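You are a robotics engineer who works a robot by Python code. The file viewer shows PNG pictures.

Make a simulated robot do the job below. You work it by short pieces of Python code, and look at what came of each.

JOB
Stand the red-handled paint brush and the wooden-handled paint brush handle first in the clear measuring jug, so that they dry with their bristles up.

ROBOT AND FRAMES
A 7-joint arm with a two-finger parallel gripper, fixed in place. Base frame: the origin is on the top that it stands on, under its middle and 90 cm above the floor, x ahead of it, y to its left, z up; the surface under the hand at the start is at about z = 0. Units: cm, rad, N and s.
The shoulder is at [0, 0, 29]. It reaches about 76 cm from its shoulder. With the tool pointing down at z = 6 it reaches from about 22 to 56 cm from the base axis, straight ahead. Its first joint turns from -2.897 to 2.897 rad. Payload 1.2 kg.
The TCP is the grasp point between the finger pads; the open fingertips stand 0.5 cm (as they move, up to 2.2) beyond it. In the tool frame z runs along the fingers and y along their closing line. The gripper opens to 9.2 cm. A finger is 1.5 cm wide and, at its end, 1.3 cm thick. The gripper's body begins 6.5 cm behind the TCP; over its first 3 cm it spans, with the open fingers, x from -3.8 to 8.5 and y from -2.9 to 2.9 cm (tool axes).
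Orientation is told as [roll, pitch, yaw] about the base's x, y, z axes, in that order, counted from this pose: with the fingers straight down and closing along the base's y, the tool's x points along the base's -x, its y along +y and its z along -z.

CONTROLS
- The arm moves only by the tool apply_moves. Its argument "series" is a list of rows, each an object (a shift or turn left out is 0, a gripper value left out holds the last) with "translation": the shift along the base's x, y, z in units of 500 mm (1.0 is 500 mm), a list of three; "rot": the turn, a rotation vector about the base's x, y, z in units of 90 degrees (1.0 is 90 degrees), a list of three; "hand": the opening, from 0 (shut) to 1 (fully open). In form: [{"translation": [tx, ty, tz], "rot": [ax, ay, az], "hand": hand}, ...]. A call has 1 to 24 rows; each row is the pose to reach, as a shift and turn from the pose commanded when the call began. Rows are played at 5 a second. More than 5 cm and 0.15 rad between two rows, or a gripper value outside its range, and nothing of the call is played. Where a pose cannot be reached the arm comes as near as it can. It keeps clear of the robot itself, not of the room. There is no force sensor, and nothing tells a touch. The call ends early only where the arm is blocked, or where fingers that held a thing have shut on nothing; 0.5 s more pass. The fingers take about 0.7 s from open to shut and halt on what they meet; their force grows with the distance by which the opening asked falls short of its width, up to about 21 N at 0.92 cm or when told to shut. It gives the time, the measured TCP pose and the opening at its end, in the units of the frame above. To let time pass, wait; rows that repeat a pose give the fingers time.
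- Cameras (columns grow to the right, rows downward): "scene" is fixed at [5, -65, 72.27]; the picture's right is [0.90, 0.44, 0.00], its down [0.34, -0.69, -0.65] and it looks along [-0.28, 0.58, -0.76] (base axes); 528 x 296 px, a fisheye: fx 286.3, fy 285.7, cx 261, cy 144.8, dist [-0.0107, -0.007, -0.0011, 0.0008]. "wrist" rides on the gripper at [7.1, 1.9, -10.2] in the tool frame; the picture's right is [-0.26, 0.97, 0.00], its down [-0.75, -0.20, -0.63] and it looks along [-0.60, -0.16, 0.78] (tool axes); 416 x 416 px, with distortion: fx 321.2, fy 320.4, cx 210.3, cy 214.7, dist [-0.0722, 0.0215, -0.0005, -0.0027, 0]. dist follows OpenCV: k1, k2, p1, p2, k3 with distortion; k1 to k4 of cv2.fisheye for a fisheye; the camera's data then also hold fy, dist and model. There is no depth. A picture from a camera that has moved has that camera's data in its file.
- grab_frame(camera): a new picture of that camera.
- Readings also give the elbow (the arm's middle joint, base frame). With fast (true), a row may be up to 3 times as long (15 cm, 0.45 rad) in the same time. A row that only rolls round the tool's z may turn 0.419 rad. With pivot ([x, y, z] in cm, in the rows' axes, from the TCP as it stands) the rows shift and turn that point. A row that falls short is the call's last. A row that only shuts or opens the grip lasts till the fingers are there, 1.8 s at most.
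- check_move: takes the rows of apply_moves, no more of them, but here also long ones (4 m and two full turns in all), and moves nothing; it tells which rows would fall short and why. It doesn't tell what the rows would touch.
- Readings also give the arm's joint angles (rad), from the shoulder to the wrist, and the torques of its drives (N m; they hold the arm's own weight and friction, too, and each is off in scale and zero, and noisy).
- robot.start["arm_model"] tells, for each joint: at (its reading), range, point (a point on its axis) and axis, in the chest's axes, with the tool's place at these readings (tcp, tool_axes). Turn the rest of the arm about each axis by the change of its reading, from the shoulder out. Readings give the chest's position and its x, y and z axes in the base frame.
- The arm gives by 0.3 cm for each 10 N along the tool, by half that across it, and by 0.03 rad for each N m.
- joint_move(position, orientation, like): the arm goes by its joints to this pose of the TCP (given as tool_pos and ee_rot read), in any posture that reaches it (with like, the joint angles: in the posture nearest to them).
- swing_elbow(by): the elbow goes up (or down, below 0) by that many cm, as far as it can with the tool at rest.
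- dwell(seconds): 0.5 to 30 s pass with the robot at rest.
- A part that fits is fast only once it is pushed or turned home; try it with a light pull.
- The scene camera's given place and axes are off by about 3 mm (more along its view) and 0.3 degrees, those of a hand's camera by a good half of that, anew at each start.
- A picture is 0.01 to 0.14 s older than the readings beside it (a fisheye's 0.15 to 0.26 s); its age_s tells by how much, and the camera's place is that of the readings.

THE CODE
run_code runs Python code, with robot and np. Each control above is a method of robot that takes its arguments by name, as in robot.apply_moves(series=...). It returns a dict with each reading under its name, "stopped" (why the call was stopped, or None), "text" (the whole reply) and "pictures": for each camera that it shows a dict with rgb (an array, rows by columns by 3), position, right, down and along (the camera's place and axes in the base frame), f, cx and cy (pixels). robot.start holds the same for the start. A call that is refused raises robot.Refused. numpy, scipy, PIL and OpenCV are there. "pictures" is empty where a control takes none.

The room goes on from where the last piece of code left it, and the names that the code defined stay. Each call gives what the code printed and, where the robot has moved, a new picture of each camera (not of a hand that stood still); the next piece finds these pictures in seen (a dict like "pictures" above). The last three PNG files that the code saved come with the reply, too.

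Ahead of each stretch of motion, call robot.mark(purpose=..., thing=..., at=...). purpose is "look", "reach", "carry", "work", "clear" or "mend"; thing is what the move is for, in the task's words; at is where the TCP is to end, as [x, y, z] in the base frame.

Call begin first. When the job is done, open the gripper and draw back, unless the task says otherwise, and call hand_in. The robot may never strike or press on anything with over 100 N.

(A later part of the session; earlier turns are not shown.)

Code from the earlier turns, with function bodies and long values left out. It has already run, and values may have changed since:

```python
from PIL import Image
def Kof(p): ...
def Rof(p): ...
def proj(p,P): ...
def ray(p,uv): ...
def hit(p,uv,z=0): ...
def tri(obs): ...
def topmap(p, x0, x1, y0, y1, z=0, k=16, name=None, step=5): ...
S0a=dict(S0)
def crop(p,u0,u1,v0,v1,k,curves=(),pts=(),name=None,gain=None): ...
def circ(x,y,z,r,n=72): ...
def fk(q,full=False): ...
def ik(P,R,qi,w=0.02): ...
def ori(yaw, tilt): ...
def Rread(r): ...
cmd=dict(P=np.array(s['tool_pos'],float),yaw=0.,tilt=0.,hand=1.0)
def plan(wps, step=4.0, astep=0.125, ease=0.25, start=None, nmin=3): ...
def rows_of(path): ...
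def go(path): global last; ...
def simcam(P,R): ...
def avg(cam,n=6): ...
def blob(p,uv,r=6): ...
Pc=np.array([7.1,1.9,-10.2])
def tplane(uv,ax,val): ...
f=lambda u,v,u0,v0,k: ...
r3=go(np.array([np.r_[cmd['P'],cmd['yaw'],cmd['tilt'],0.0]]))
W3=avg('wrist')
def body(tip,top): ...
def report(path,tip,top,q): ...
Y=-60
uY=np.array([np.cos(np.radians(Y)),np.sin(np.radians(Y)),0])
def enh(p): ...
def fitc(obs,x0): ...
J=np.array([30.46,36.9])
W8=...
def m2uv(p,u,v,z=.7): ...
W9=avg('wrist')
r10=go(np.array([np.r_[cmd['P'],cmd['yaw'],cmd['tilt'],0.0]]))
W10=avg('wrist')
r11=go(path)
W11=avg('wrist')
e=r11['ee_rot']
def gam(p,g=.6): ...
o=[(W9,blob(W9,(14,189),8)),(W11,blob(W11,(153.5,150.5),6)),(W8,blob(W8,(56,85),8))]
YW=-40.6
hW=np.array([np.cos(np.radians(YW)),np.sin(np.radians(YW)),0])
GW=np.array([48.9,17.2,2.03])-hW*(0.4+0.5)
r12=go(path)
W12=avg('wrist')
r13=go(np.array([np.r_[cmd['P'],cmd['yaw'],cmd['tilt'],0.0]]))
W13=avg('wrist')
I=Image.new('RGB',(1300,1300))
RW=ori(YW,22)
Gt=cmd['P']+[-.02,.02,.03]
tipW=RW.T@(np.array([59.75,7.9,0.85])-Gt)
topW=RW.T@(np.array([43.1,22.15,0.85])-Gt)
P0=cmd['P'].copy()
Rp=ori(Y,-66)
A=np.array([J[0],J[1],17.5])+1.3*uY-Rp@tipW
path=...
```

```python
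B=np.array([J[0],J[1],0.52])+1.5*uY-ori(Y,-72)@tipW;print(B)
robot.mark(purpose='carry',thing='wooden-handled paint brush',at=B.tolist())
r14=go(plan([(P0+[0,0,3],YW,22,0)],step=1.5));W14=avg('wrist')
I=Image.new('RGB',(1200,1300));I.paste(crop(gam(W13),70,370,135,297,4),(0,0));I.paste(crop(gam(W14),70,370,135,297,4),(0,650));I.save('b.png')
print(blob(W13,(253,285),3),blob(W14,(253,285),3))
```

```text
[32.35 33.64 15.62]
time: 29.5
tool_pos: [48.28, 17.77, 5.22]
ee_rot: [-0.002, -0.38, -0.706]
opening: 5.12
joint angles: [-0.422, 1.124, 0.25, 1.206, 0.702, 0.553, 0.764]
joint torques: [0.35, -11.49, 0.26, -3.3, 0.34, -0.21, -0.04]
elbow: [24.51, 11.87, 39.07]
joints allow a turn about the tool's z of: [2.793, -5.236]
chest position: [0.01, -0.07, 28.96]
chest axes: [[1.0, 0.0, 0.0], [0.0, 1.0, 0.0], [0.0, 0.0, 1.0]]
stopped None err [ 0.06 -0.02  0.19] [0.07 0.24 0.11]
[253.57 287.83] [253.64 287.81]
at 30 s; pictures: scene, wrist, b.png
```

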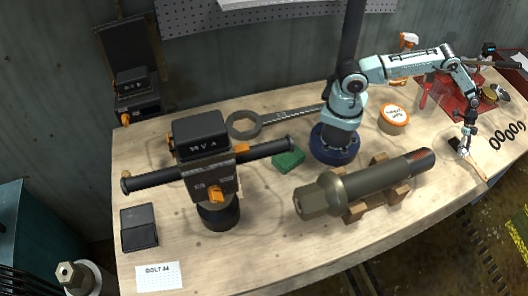

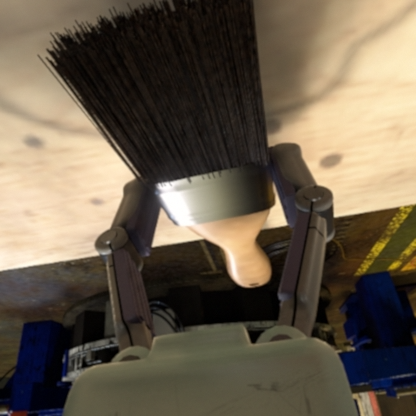

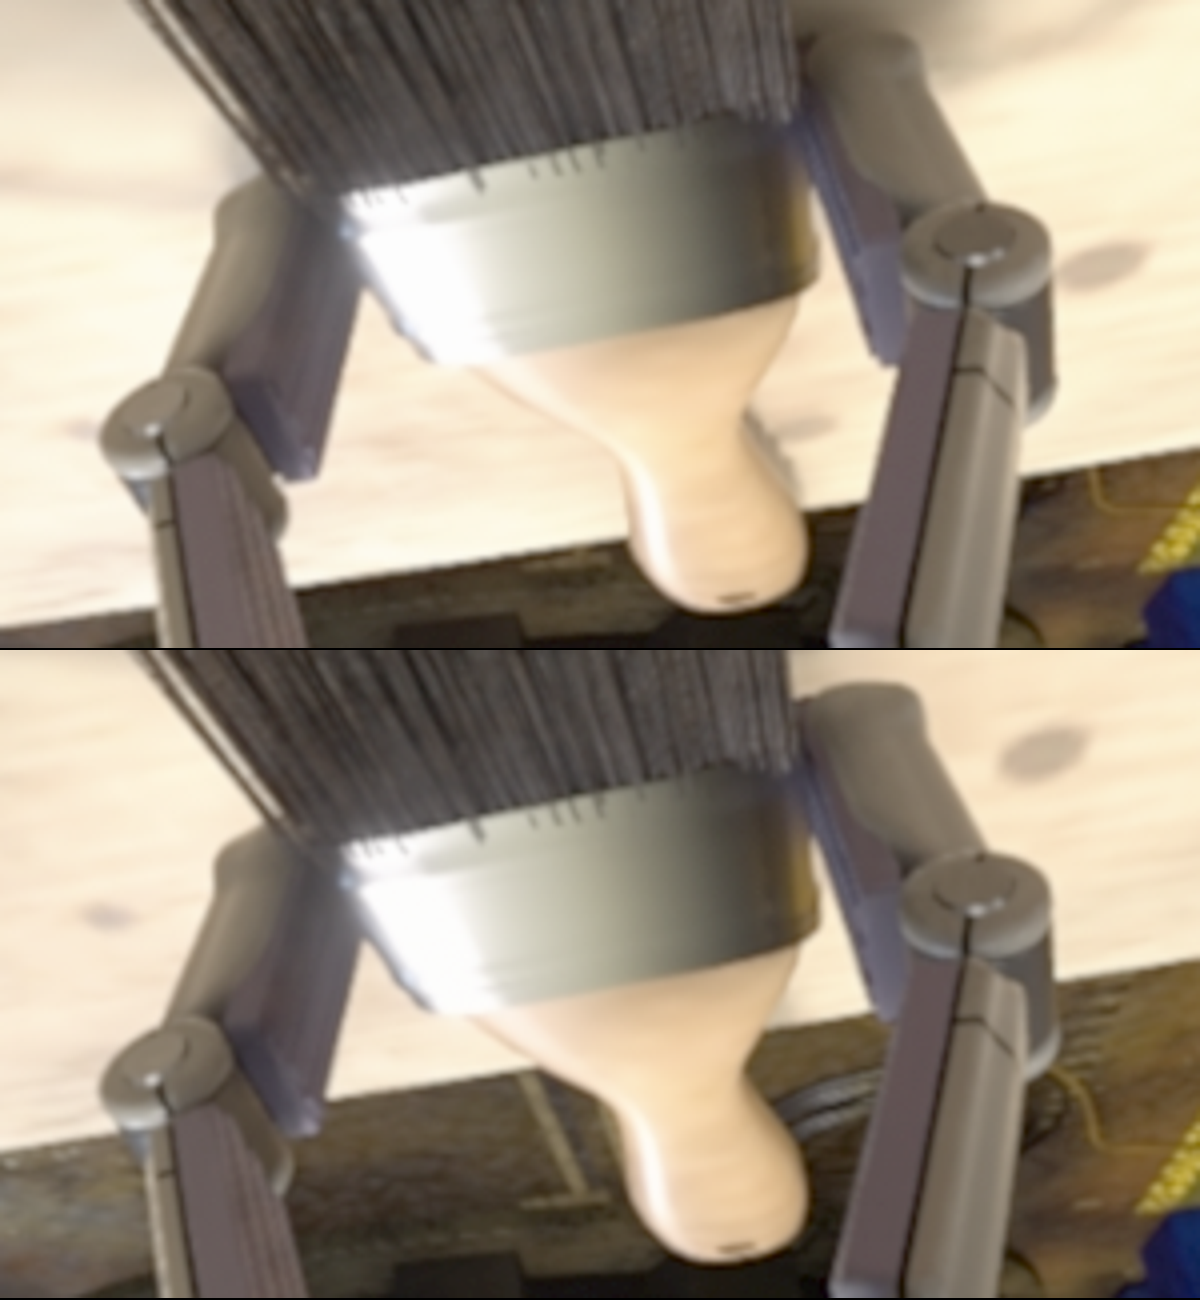

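```python
A=np.array([J[0],J[1],17.3])+1.4*uY-ori(Y,-68)@tipW
path=plan([(np.array([44.8,20.8,18.5]),-47,-1,0),(np.array([38.3,27.8,29.7]),-55,-35,0),(A,Y,-68,0)],step=3.5,astep=.115,ease=.28)
c=robot.check_move(series=rows_of(path))['text'];print(len(path),c)
if 'every row' in c:
    r15=go(path);W15=avg('wrist');S15=avg('scene')
    Rn=ori(cmd['yaw'],cmd['tilt'])
    crop(W15,0,416,0,416,3,[circ(*J,.4,4.6),circ(*J,14.3,5.8)],pts=[cmd['P']+Rn@tipW],name='a.png')
    crop(S15,390,510,10,140,9,pts=[cmd['P']+Rn@tipW,cmd['P']+Rn@topW],name='b.png')
```

```text
19 every row is in reach
time: 34.0
tool_pos: [31.88, 34.65, 32.52]
ee_rot: [-0.002, 1.192, -1.045]
opening: 5.12
joint angles: [0.194, 1.415, 1.916, 1.333, 0.897, 0.89, 1.192]
joint torques: [-0.11, -8.33, 4.18, -0.57, -1.17, 0.36, -0.01]
elbow: [28.34, -2.68, 34.6]
joints allow a turn about the tool's z of: [2.094, -5.585]
chest position: [0.01, -0.07, 28.96]
chest axes: [[1.0, 0.0, 0.0], [0.0, 1.0, 0.0], [0.0, 0.0, 1.0]]
stopped None err [0.11 0.01 0.  ] [0.24 0.19 0.23]
at 34 s; pictures: scene, wrist, a.png, b.png
```

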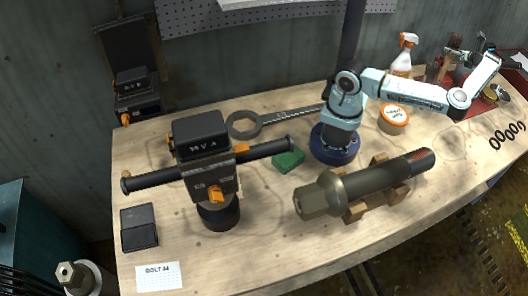

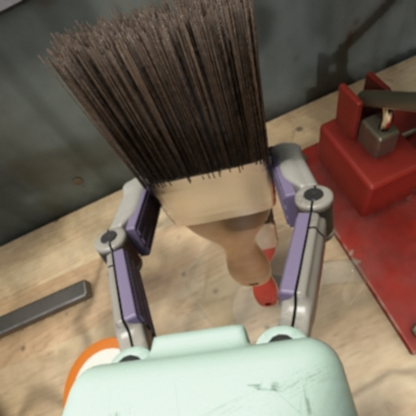

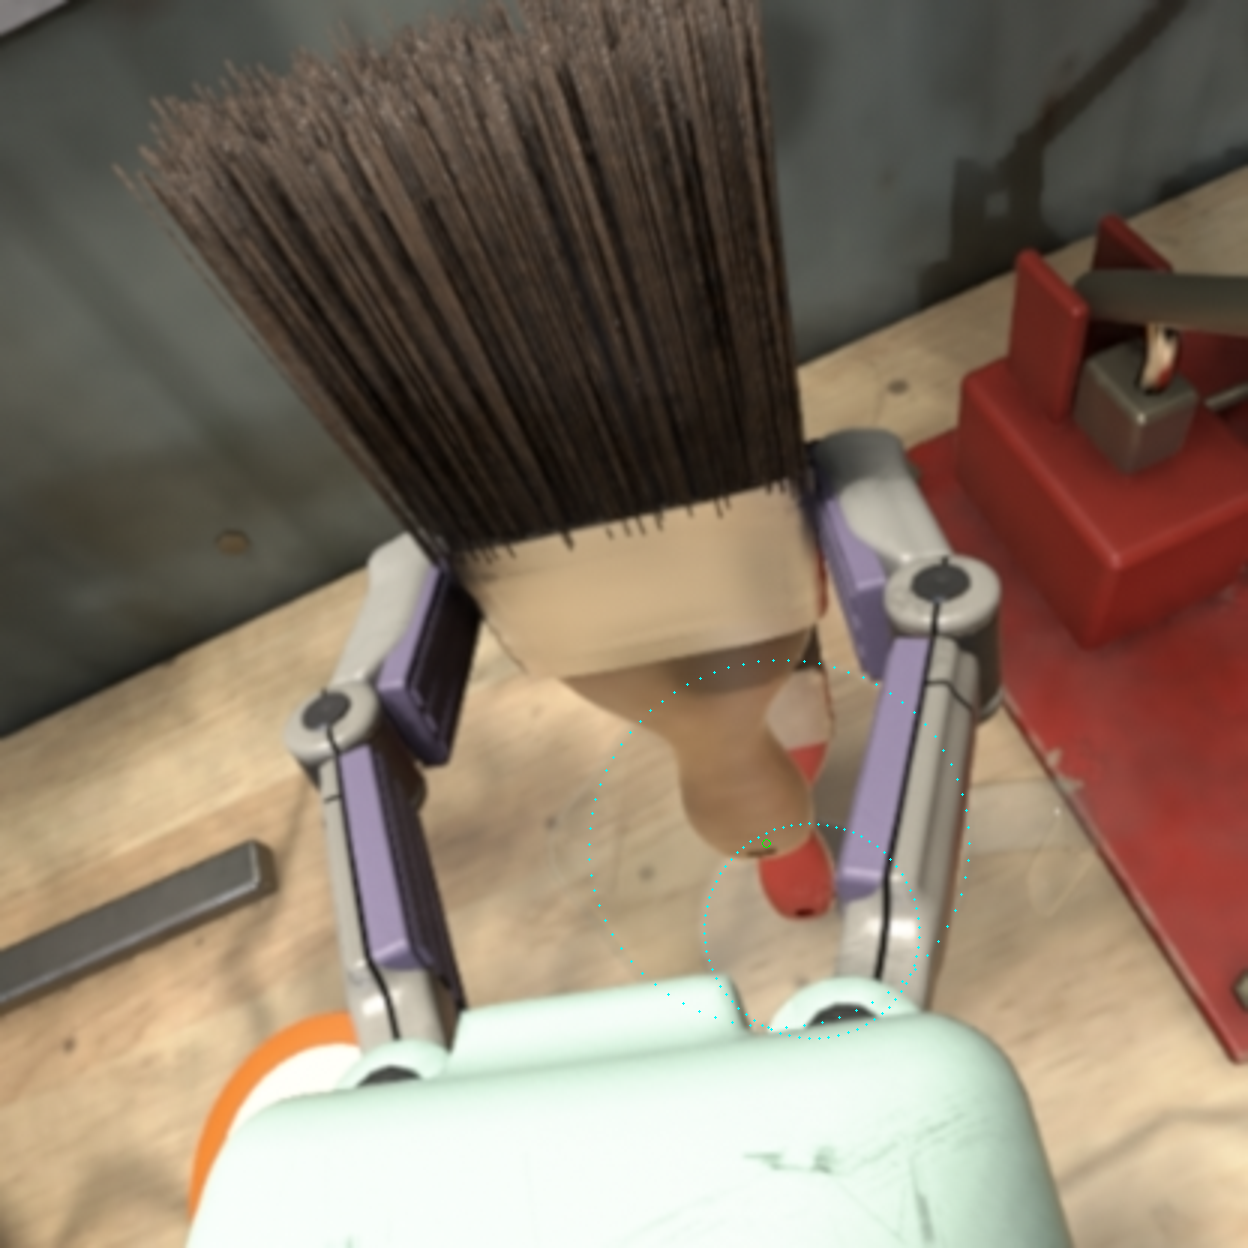

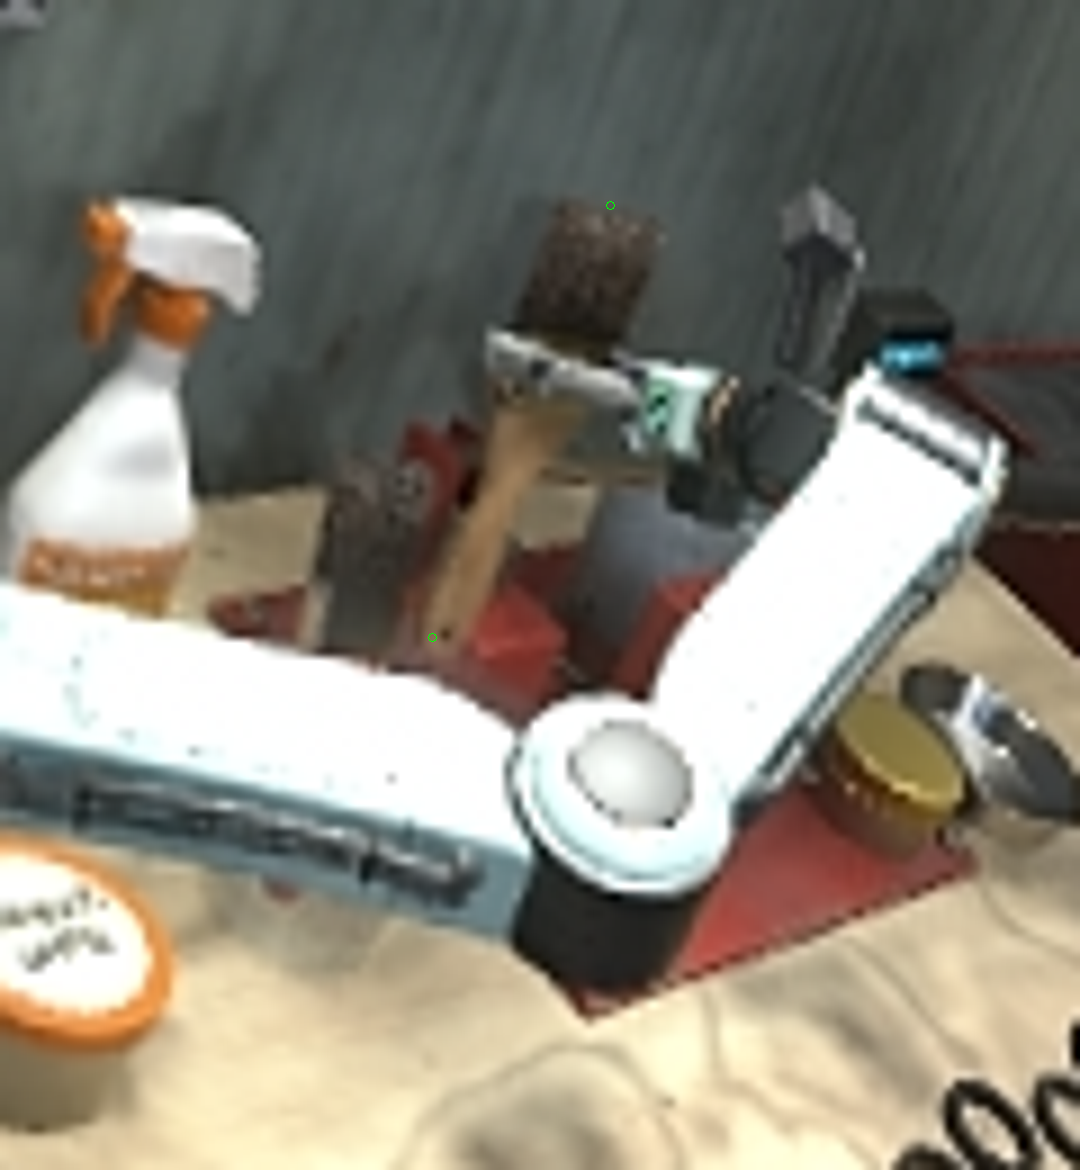

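```python
B=np.array([J[0],J[1],0.58])+1.5*uY-ori(Y,-73)@tipW;print(B)
robot.mark(purpose='carry',thing='wooden-handled paint brush',at=B.tolist())
path=plan([(B,Y,-73,0)],step=2.5,ease=.4)
c=robot.check_move(series=rows_of(path))['text'];print(len(path),c)
print(fk(ik(B,ori(Y,-73),np.array(r15['joint angles']))[0],True)[2])
if 'every row' in c:
    r16=go(path);W16=avg('wrist');S16=avg('scene')
    Rn=ori(cmd['yaw'],cmd['tilt'])
    crop(W16,0,416,0,416,3,[circ(*J,.4,4.6),circ(*J,14.3,5.8)],pts=[cmd['P']+Rn@tipW],name='a.png')
    crop(S16,390,510,25,145,9,pts=[cmd['P']+Rn@tipW,cmd['P']+Rn@topW],name='b.png')
```

```text
[32.48 33.41 15.64]
10 every row is in reach
[[ 0.    0.   19.  ]
 [ 0.    0.   29.  ]
 [ 8.24 -2.3  27.4 ]
 [28.32 -4.82 23.96]
 [40.64 13.15 24.75]
 [41.85 17.18 21.38]
 [38.5  22.98 19.33]]
time: 36.5
tool_pos: [32.38, 33.44, 15.71]
ee_rot: [-0.003, 1.275, -1.047]
opening: 5.12
joint angles: [0.274, 1.74, 1.646, 1.393, 0.723, 0.819, 0.929]
joint torques: [0.53, -8.04, 4.07, 0.49, -1.12, 0.65, -0.06]
elbow: [28.5, -5.06, 24.19]
joints allow a turn about the tool's z of: [2.443, -5.061]
chest position: [0.01, -0.07, 28.96]
chest axes: [[1.0, 0.0, 0.0], [0.0, 1.0, 0.0], [0.0, 0.0, 1.0]]
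stopped None err [-0.1   0.03  0.07] [0.02 0.07 0.18]
at 37 s; pictures: scene, wrist, a.png, b.png
```

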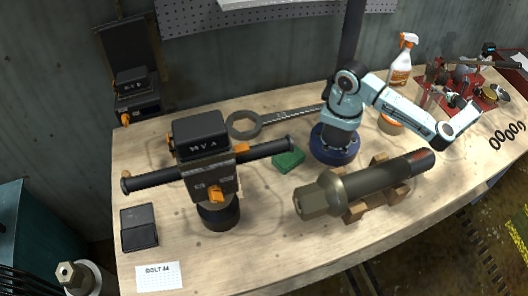

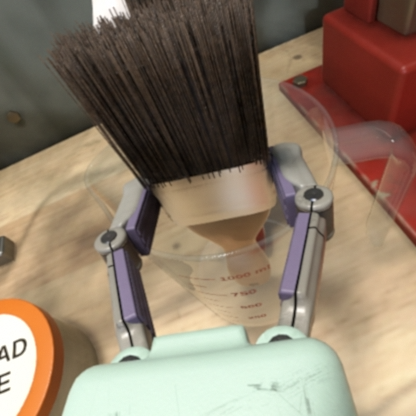

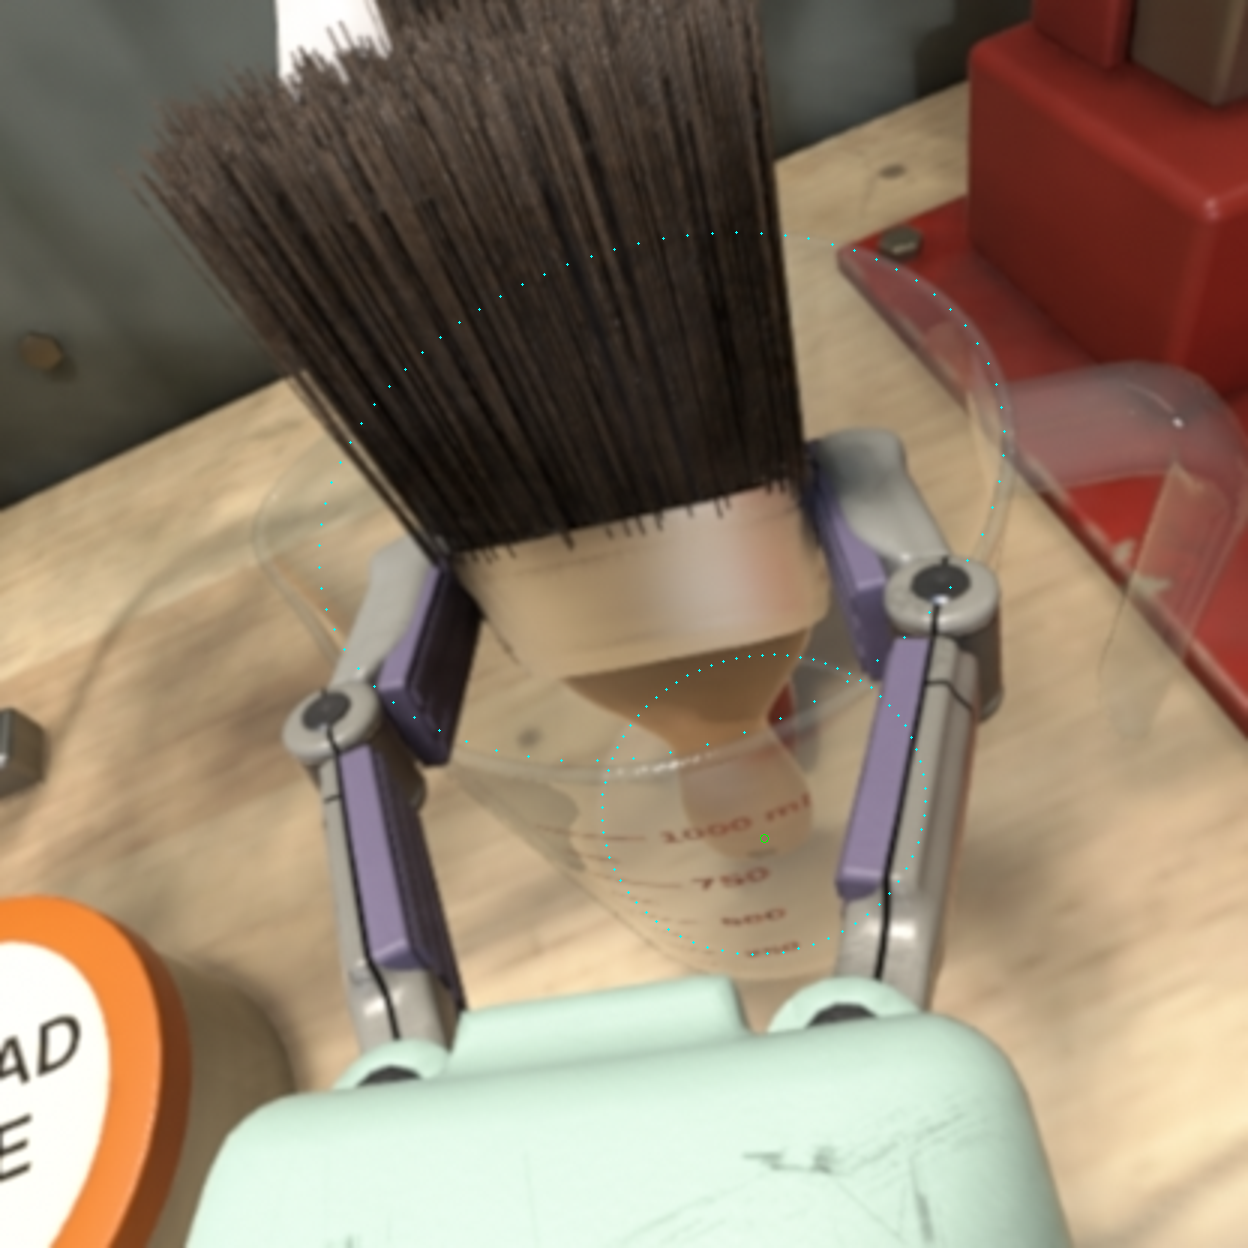

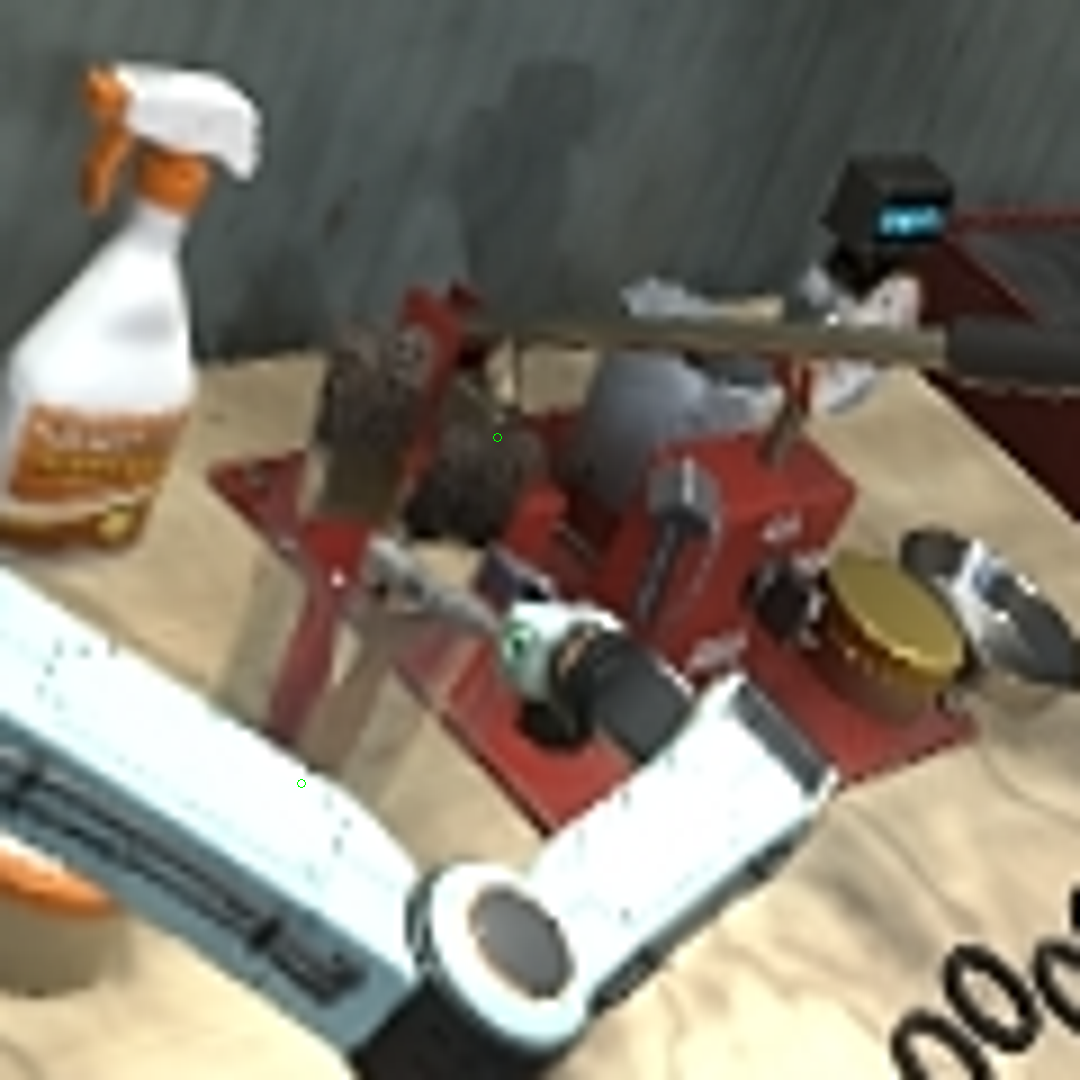

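```python
P0=cmd['P'].copy();Rn=ori(cmd['yaw'],cmd['tilt'])
E=P0+uY*12+[0,0,11]
robot.mark(purpose='clear',thing='wooden-handled paint brush',at=E.tolist())
r17=go(np.array([np.r_[P0,cmd['yaw'],cmd['tilt'],0.70]]));W17=avg('wrist')
crop(W17,0,416,0,416,3,[circ(*J,.4,4.6),circ(*J,14.3,5.8)],name='a.png')
path=plan([(P0-Rn[:,2]*5+[0,0,1.2],Y,-73,.85),(E,Y,-60,1.0)],step=3.0,ease=.35)
report(path,np.zeros(3),np.zeros(3),np.array(r17['joint angles']));print(robot.check_move(series=rows_of(path))['text'])
```

```text
time: 37.1
tool_pos: [32.38, 33.44, 15.69]
ee_rot: [-0.003, 1.277, -1.047]
opening: 6.45
joint angles: [0.274, 1.74, 1.646, 1.393, 0.723, 0.819, 0.929]
joint torques: [0.3, -8.61, 4.14, 0.62, -0.9, 0.48, 0.0]
elbow: [28.5, -5.06, 24.19]
joints allow a turn about the tool's z of: [2.443, -5.061]
chest position: [0.01, -0.07, 28.96]
chest axes: [[1.0, 0.0, 0.0], [0.0, 1.0, 0.0], [0.0, 0.0, 1.0]]
stopped None err [-0.1   0.03  0.05] [0.12 0.13 0.18]
[ 32.93  32.63  16.03 -60.   -73.  ] tip [32.93 32.63 16.03] jug 0.2 handle 0.5 minz 14.3 [0.29 1.73 1.65 1.39 0.73 0.84 0.93] 0.0
[ 33.74  31.23  16.84 -60.   -73.  ] tip [33.74 31.23 16.84] jug 1.2 handle 1.3 minz 15.1 [0.32 1.7  1.65 1.38 0.74 0.88 0.92] 0.0
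[ 34.84  29.31  18.26 -60.   -73.  ] tip [34.84 29.31 18.26] jug 3.5 handle 3.1 minz 16.5 [0.35 1.66 1.65 1.36 0.77 0.95 0.91] 0.0
[ 35.94  27.41  20.11 -60.   -71.88] tip [35.94 27.41 20.11] jug 6.2 handle 5.8 minz 18.5 [0.38 1.6  1.65 1.33 0.79 1.01 0.91] 0.0
[ 36.94  25.68  22.18 -60.   -68.85] tip [36.94 25.68 22.18] jug 9.0 handle 8.6 minz 20.5 [0.39 1.51 1.63 1.29 0.83 1.08 0.9 ] 0.0
[ 37.74  24.29  24.26 -60.   -64.92] tip [37.74 24.29 24.26] jug 11.5 handle 11.2 minz 22.5 [0.39 1.4  1.6  1.25 0.86 1.14 0.9 ] 0.0
[ 38.23  23.44  25.78 -60.   -61.8 ] tip [38.23 23.44 25.78] jug 13.3 handle 13.0 minz 24.0 [0.38 1.32 1.57 1.22 0.88 1.19 0.89] 0.0
[ 38.48  23.02  26.64 -60.   -60.  ] tip [38.48 23.02 26.64] jug 14.2 handle 14.0 minz 24.8 [0.38 1.27 1.54 1.19 0.89 1.23 0.88] 0.0
every row is in reach
at 37 s; pictures: scene, wrist, a.png
```

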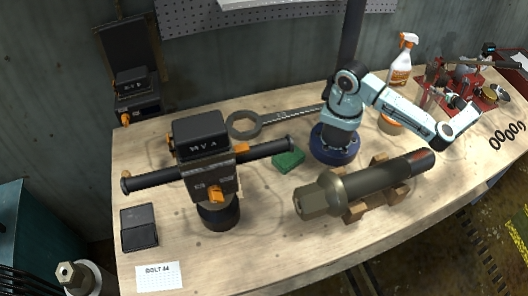

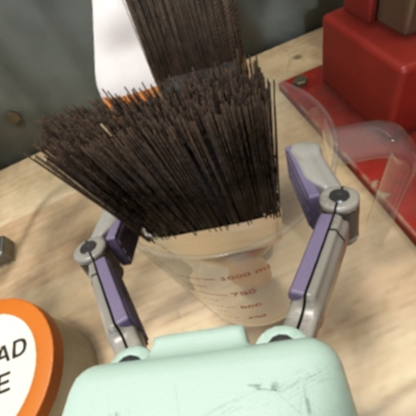

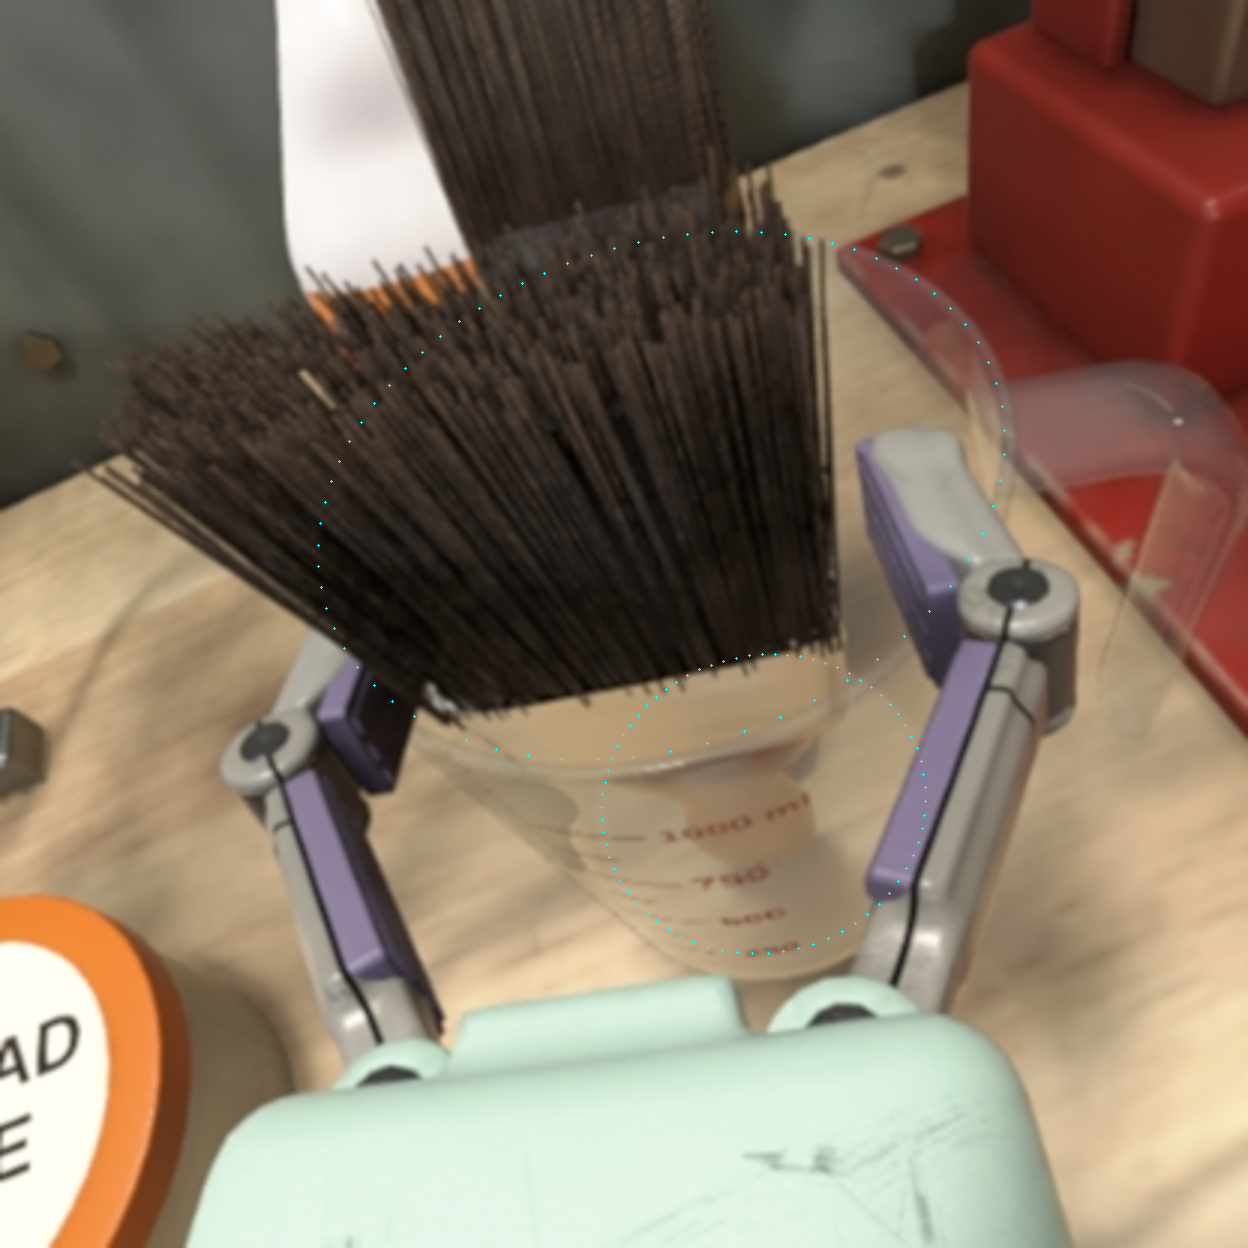

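```python
r18=go(path);W18=avg('wrist');S18=avg('scene')
crop(W18,0,416,0,416,3,[circ(*J,.4,4.6),circ(*J,14.3,5.8)],name='a.png')
crop(S18,370,500,25,145,9,name='b.png')
d=np.abs(S18['rgb'].astype(float)-S0a['rgb']).max(2)
Image.fromarray(np.clip(d*3,0,255).astype(np.uint8)).resize((1584,888)).save('c.png')
```

```text
time: 39.3
tool_pos: [38.5, 23.07, 26.64]
ee_rot: [-0.002, 1.047, -1.049]
opening: 9.08
joint angles: [0.379, 1.272, 1.543, 1.201, 0.873, 1.222, 0.897]
joint torques: [-0.12, -9.29, 3.67, -1.44, -0.53, 0.55, -0.03]
elbow: [26.77, -7.65, 37.21]
joints allow a turn about the tool's z of: [2.443, -5.585]
chest position: [0.01, -0.07, 28.96]
chest axes: [[1.0, 0.0, 0.0], [0.0, 1.0, 0.0], [0.0, 0.0, 1.0]]
stopped None err [0.02 0.05 0.  ] [-0.04  0.04 -0.  ]
at 39 s; pictures: scene, wrist, a.png, b.png, c.png
```

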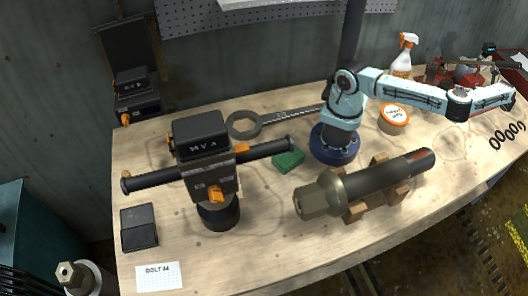

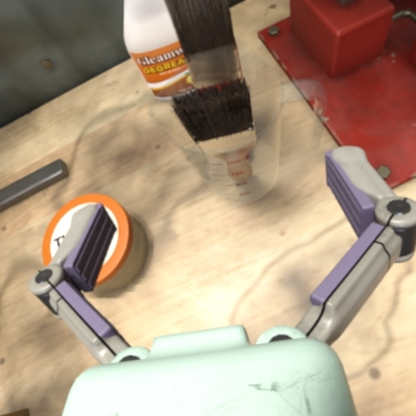

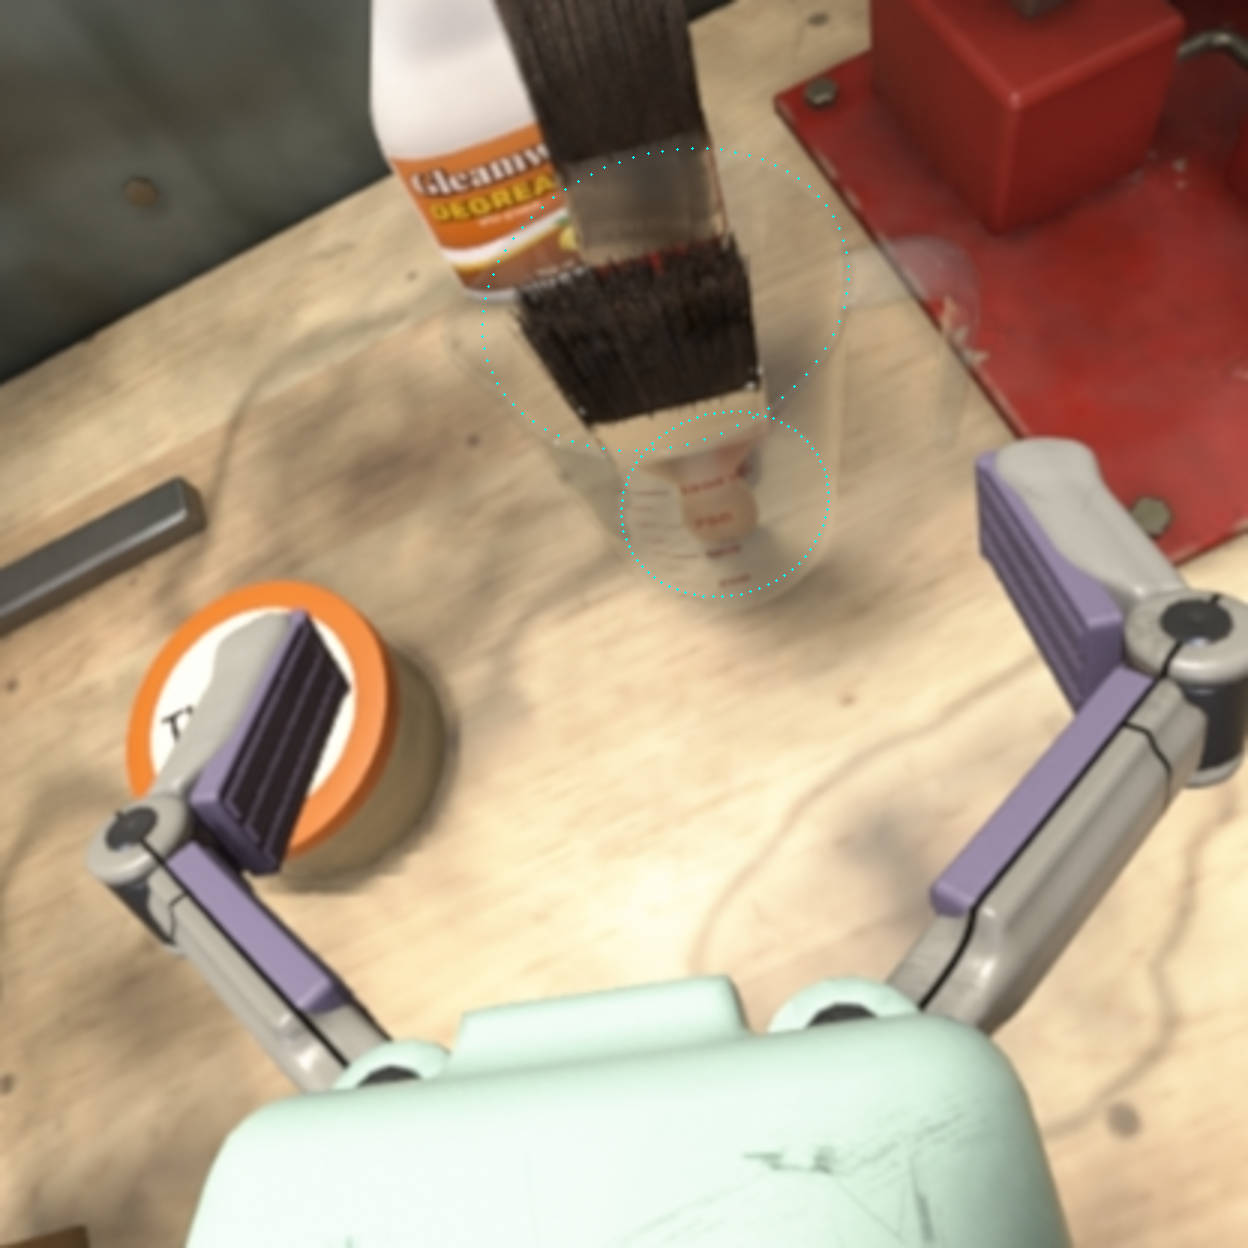

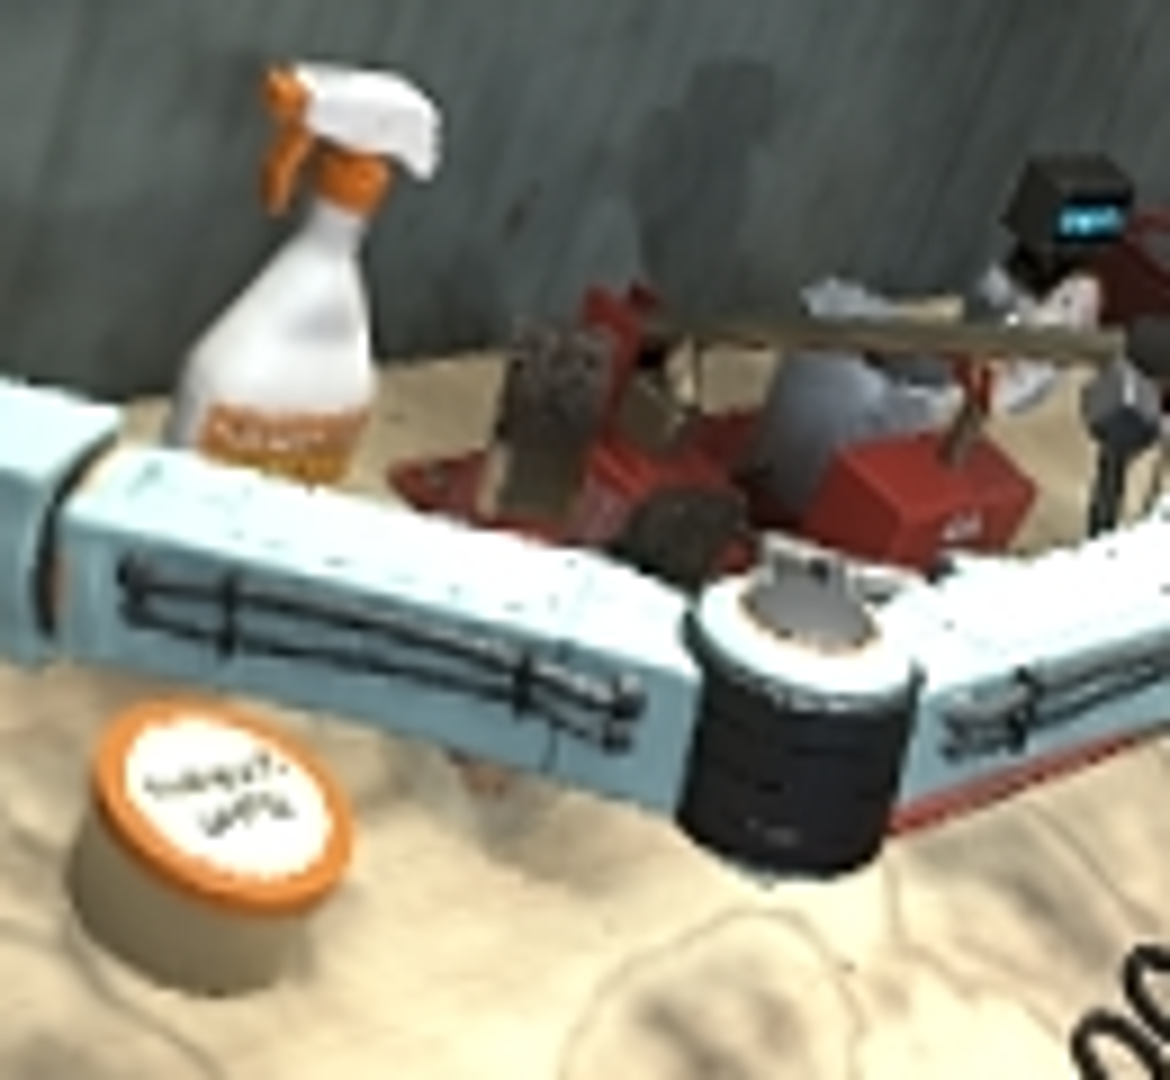

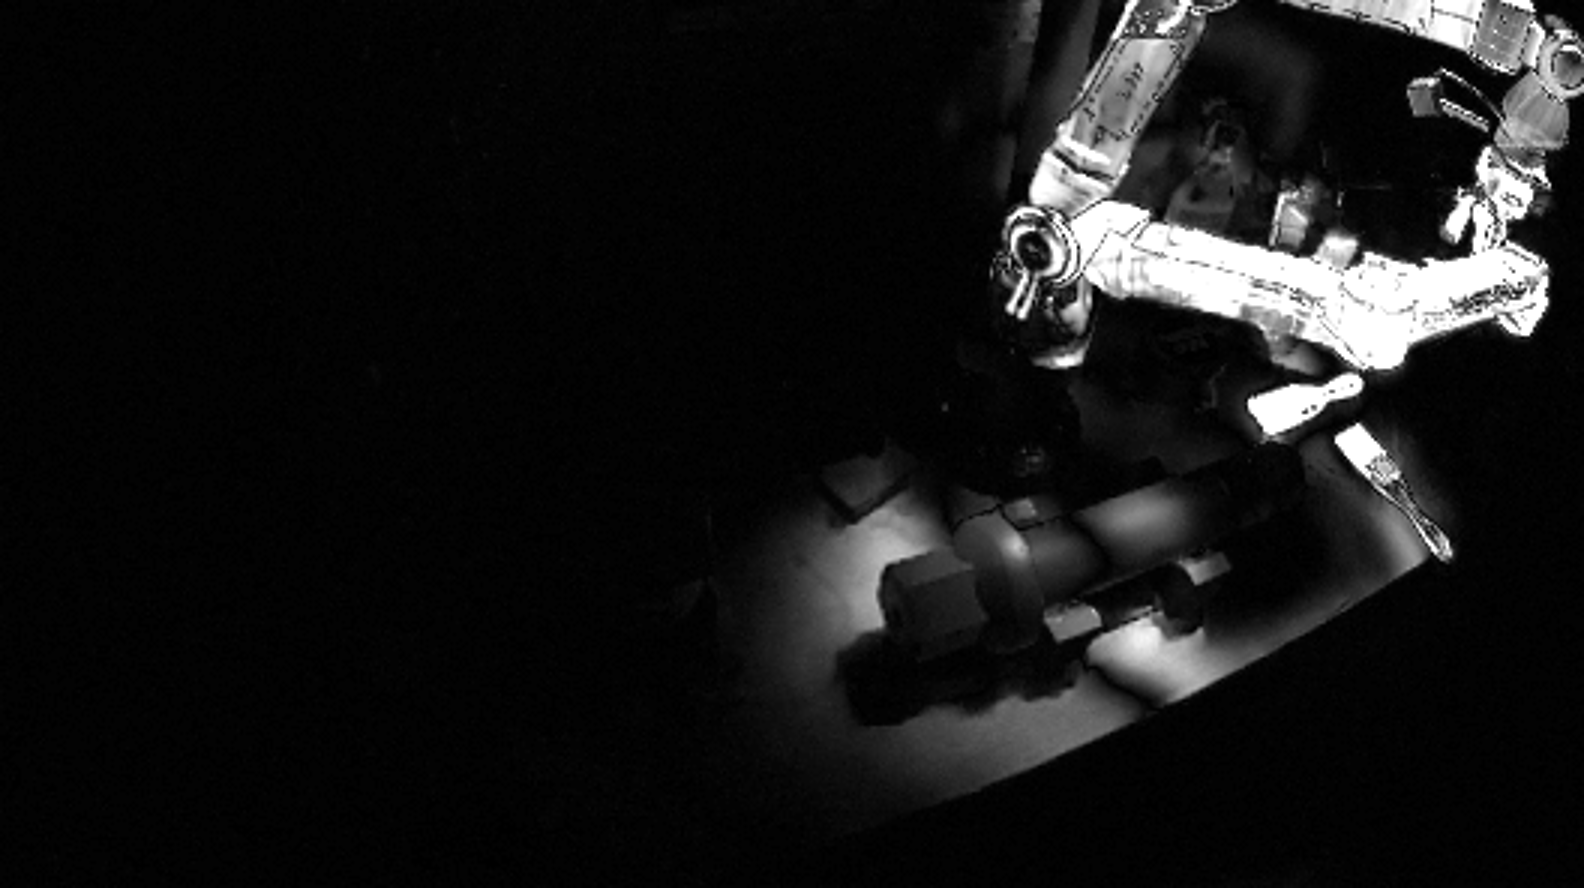

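Request:
hand_in()

```text
Handed in.
```

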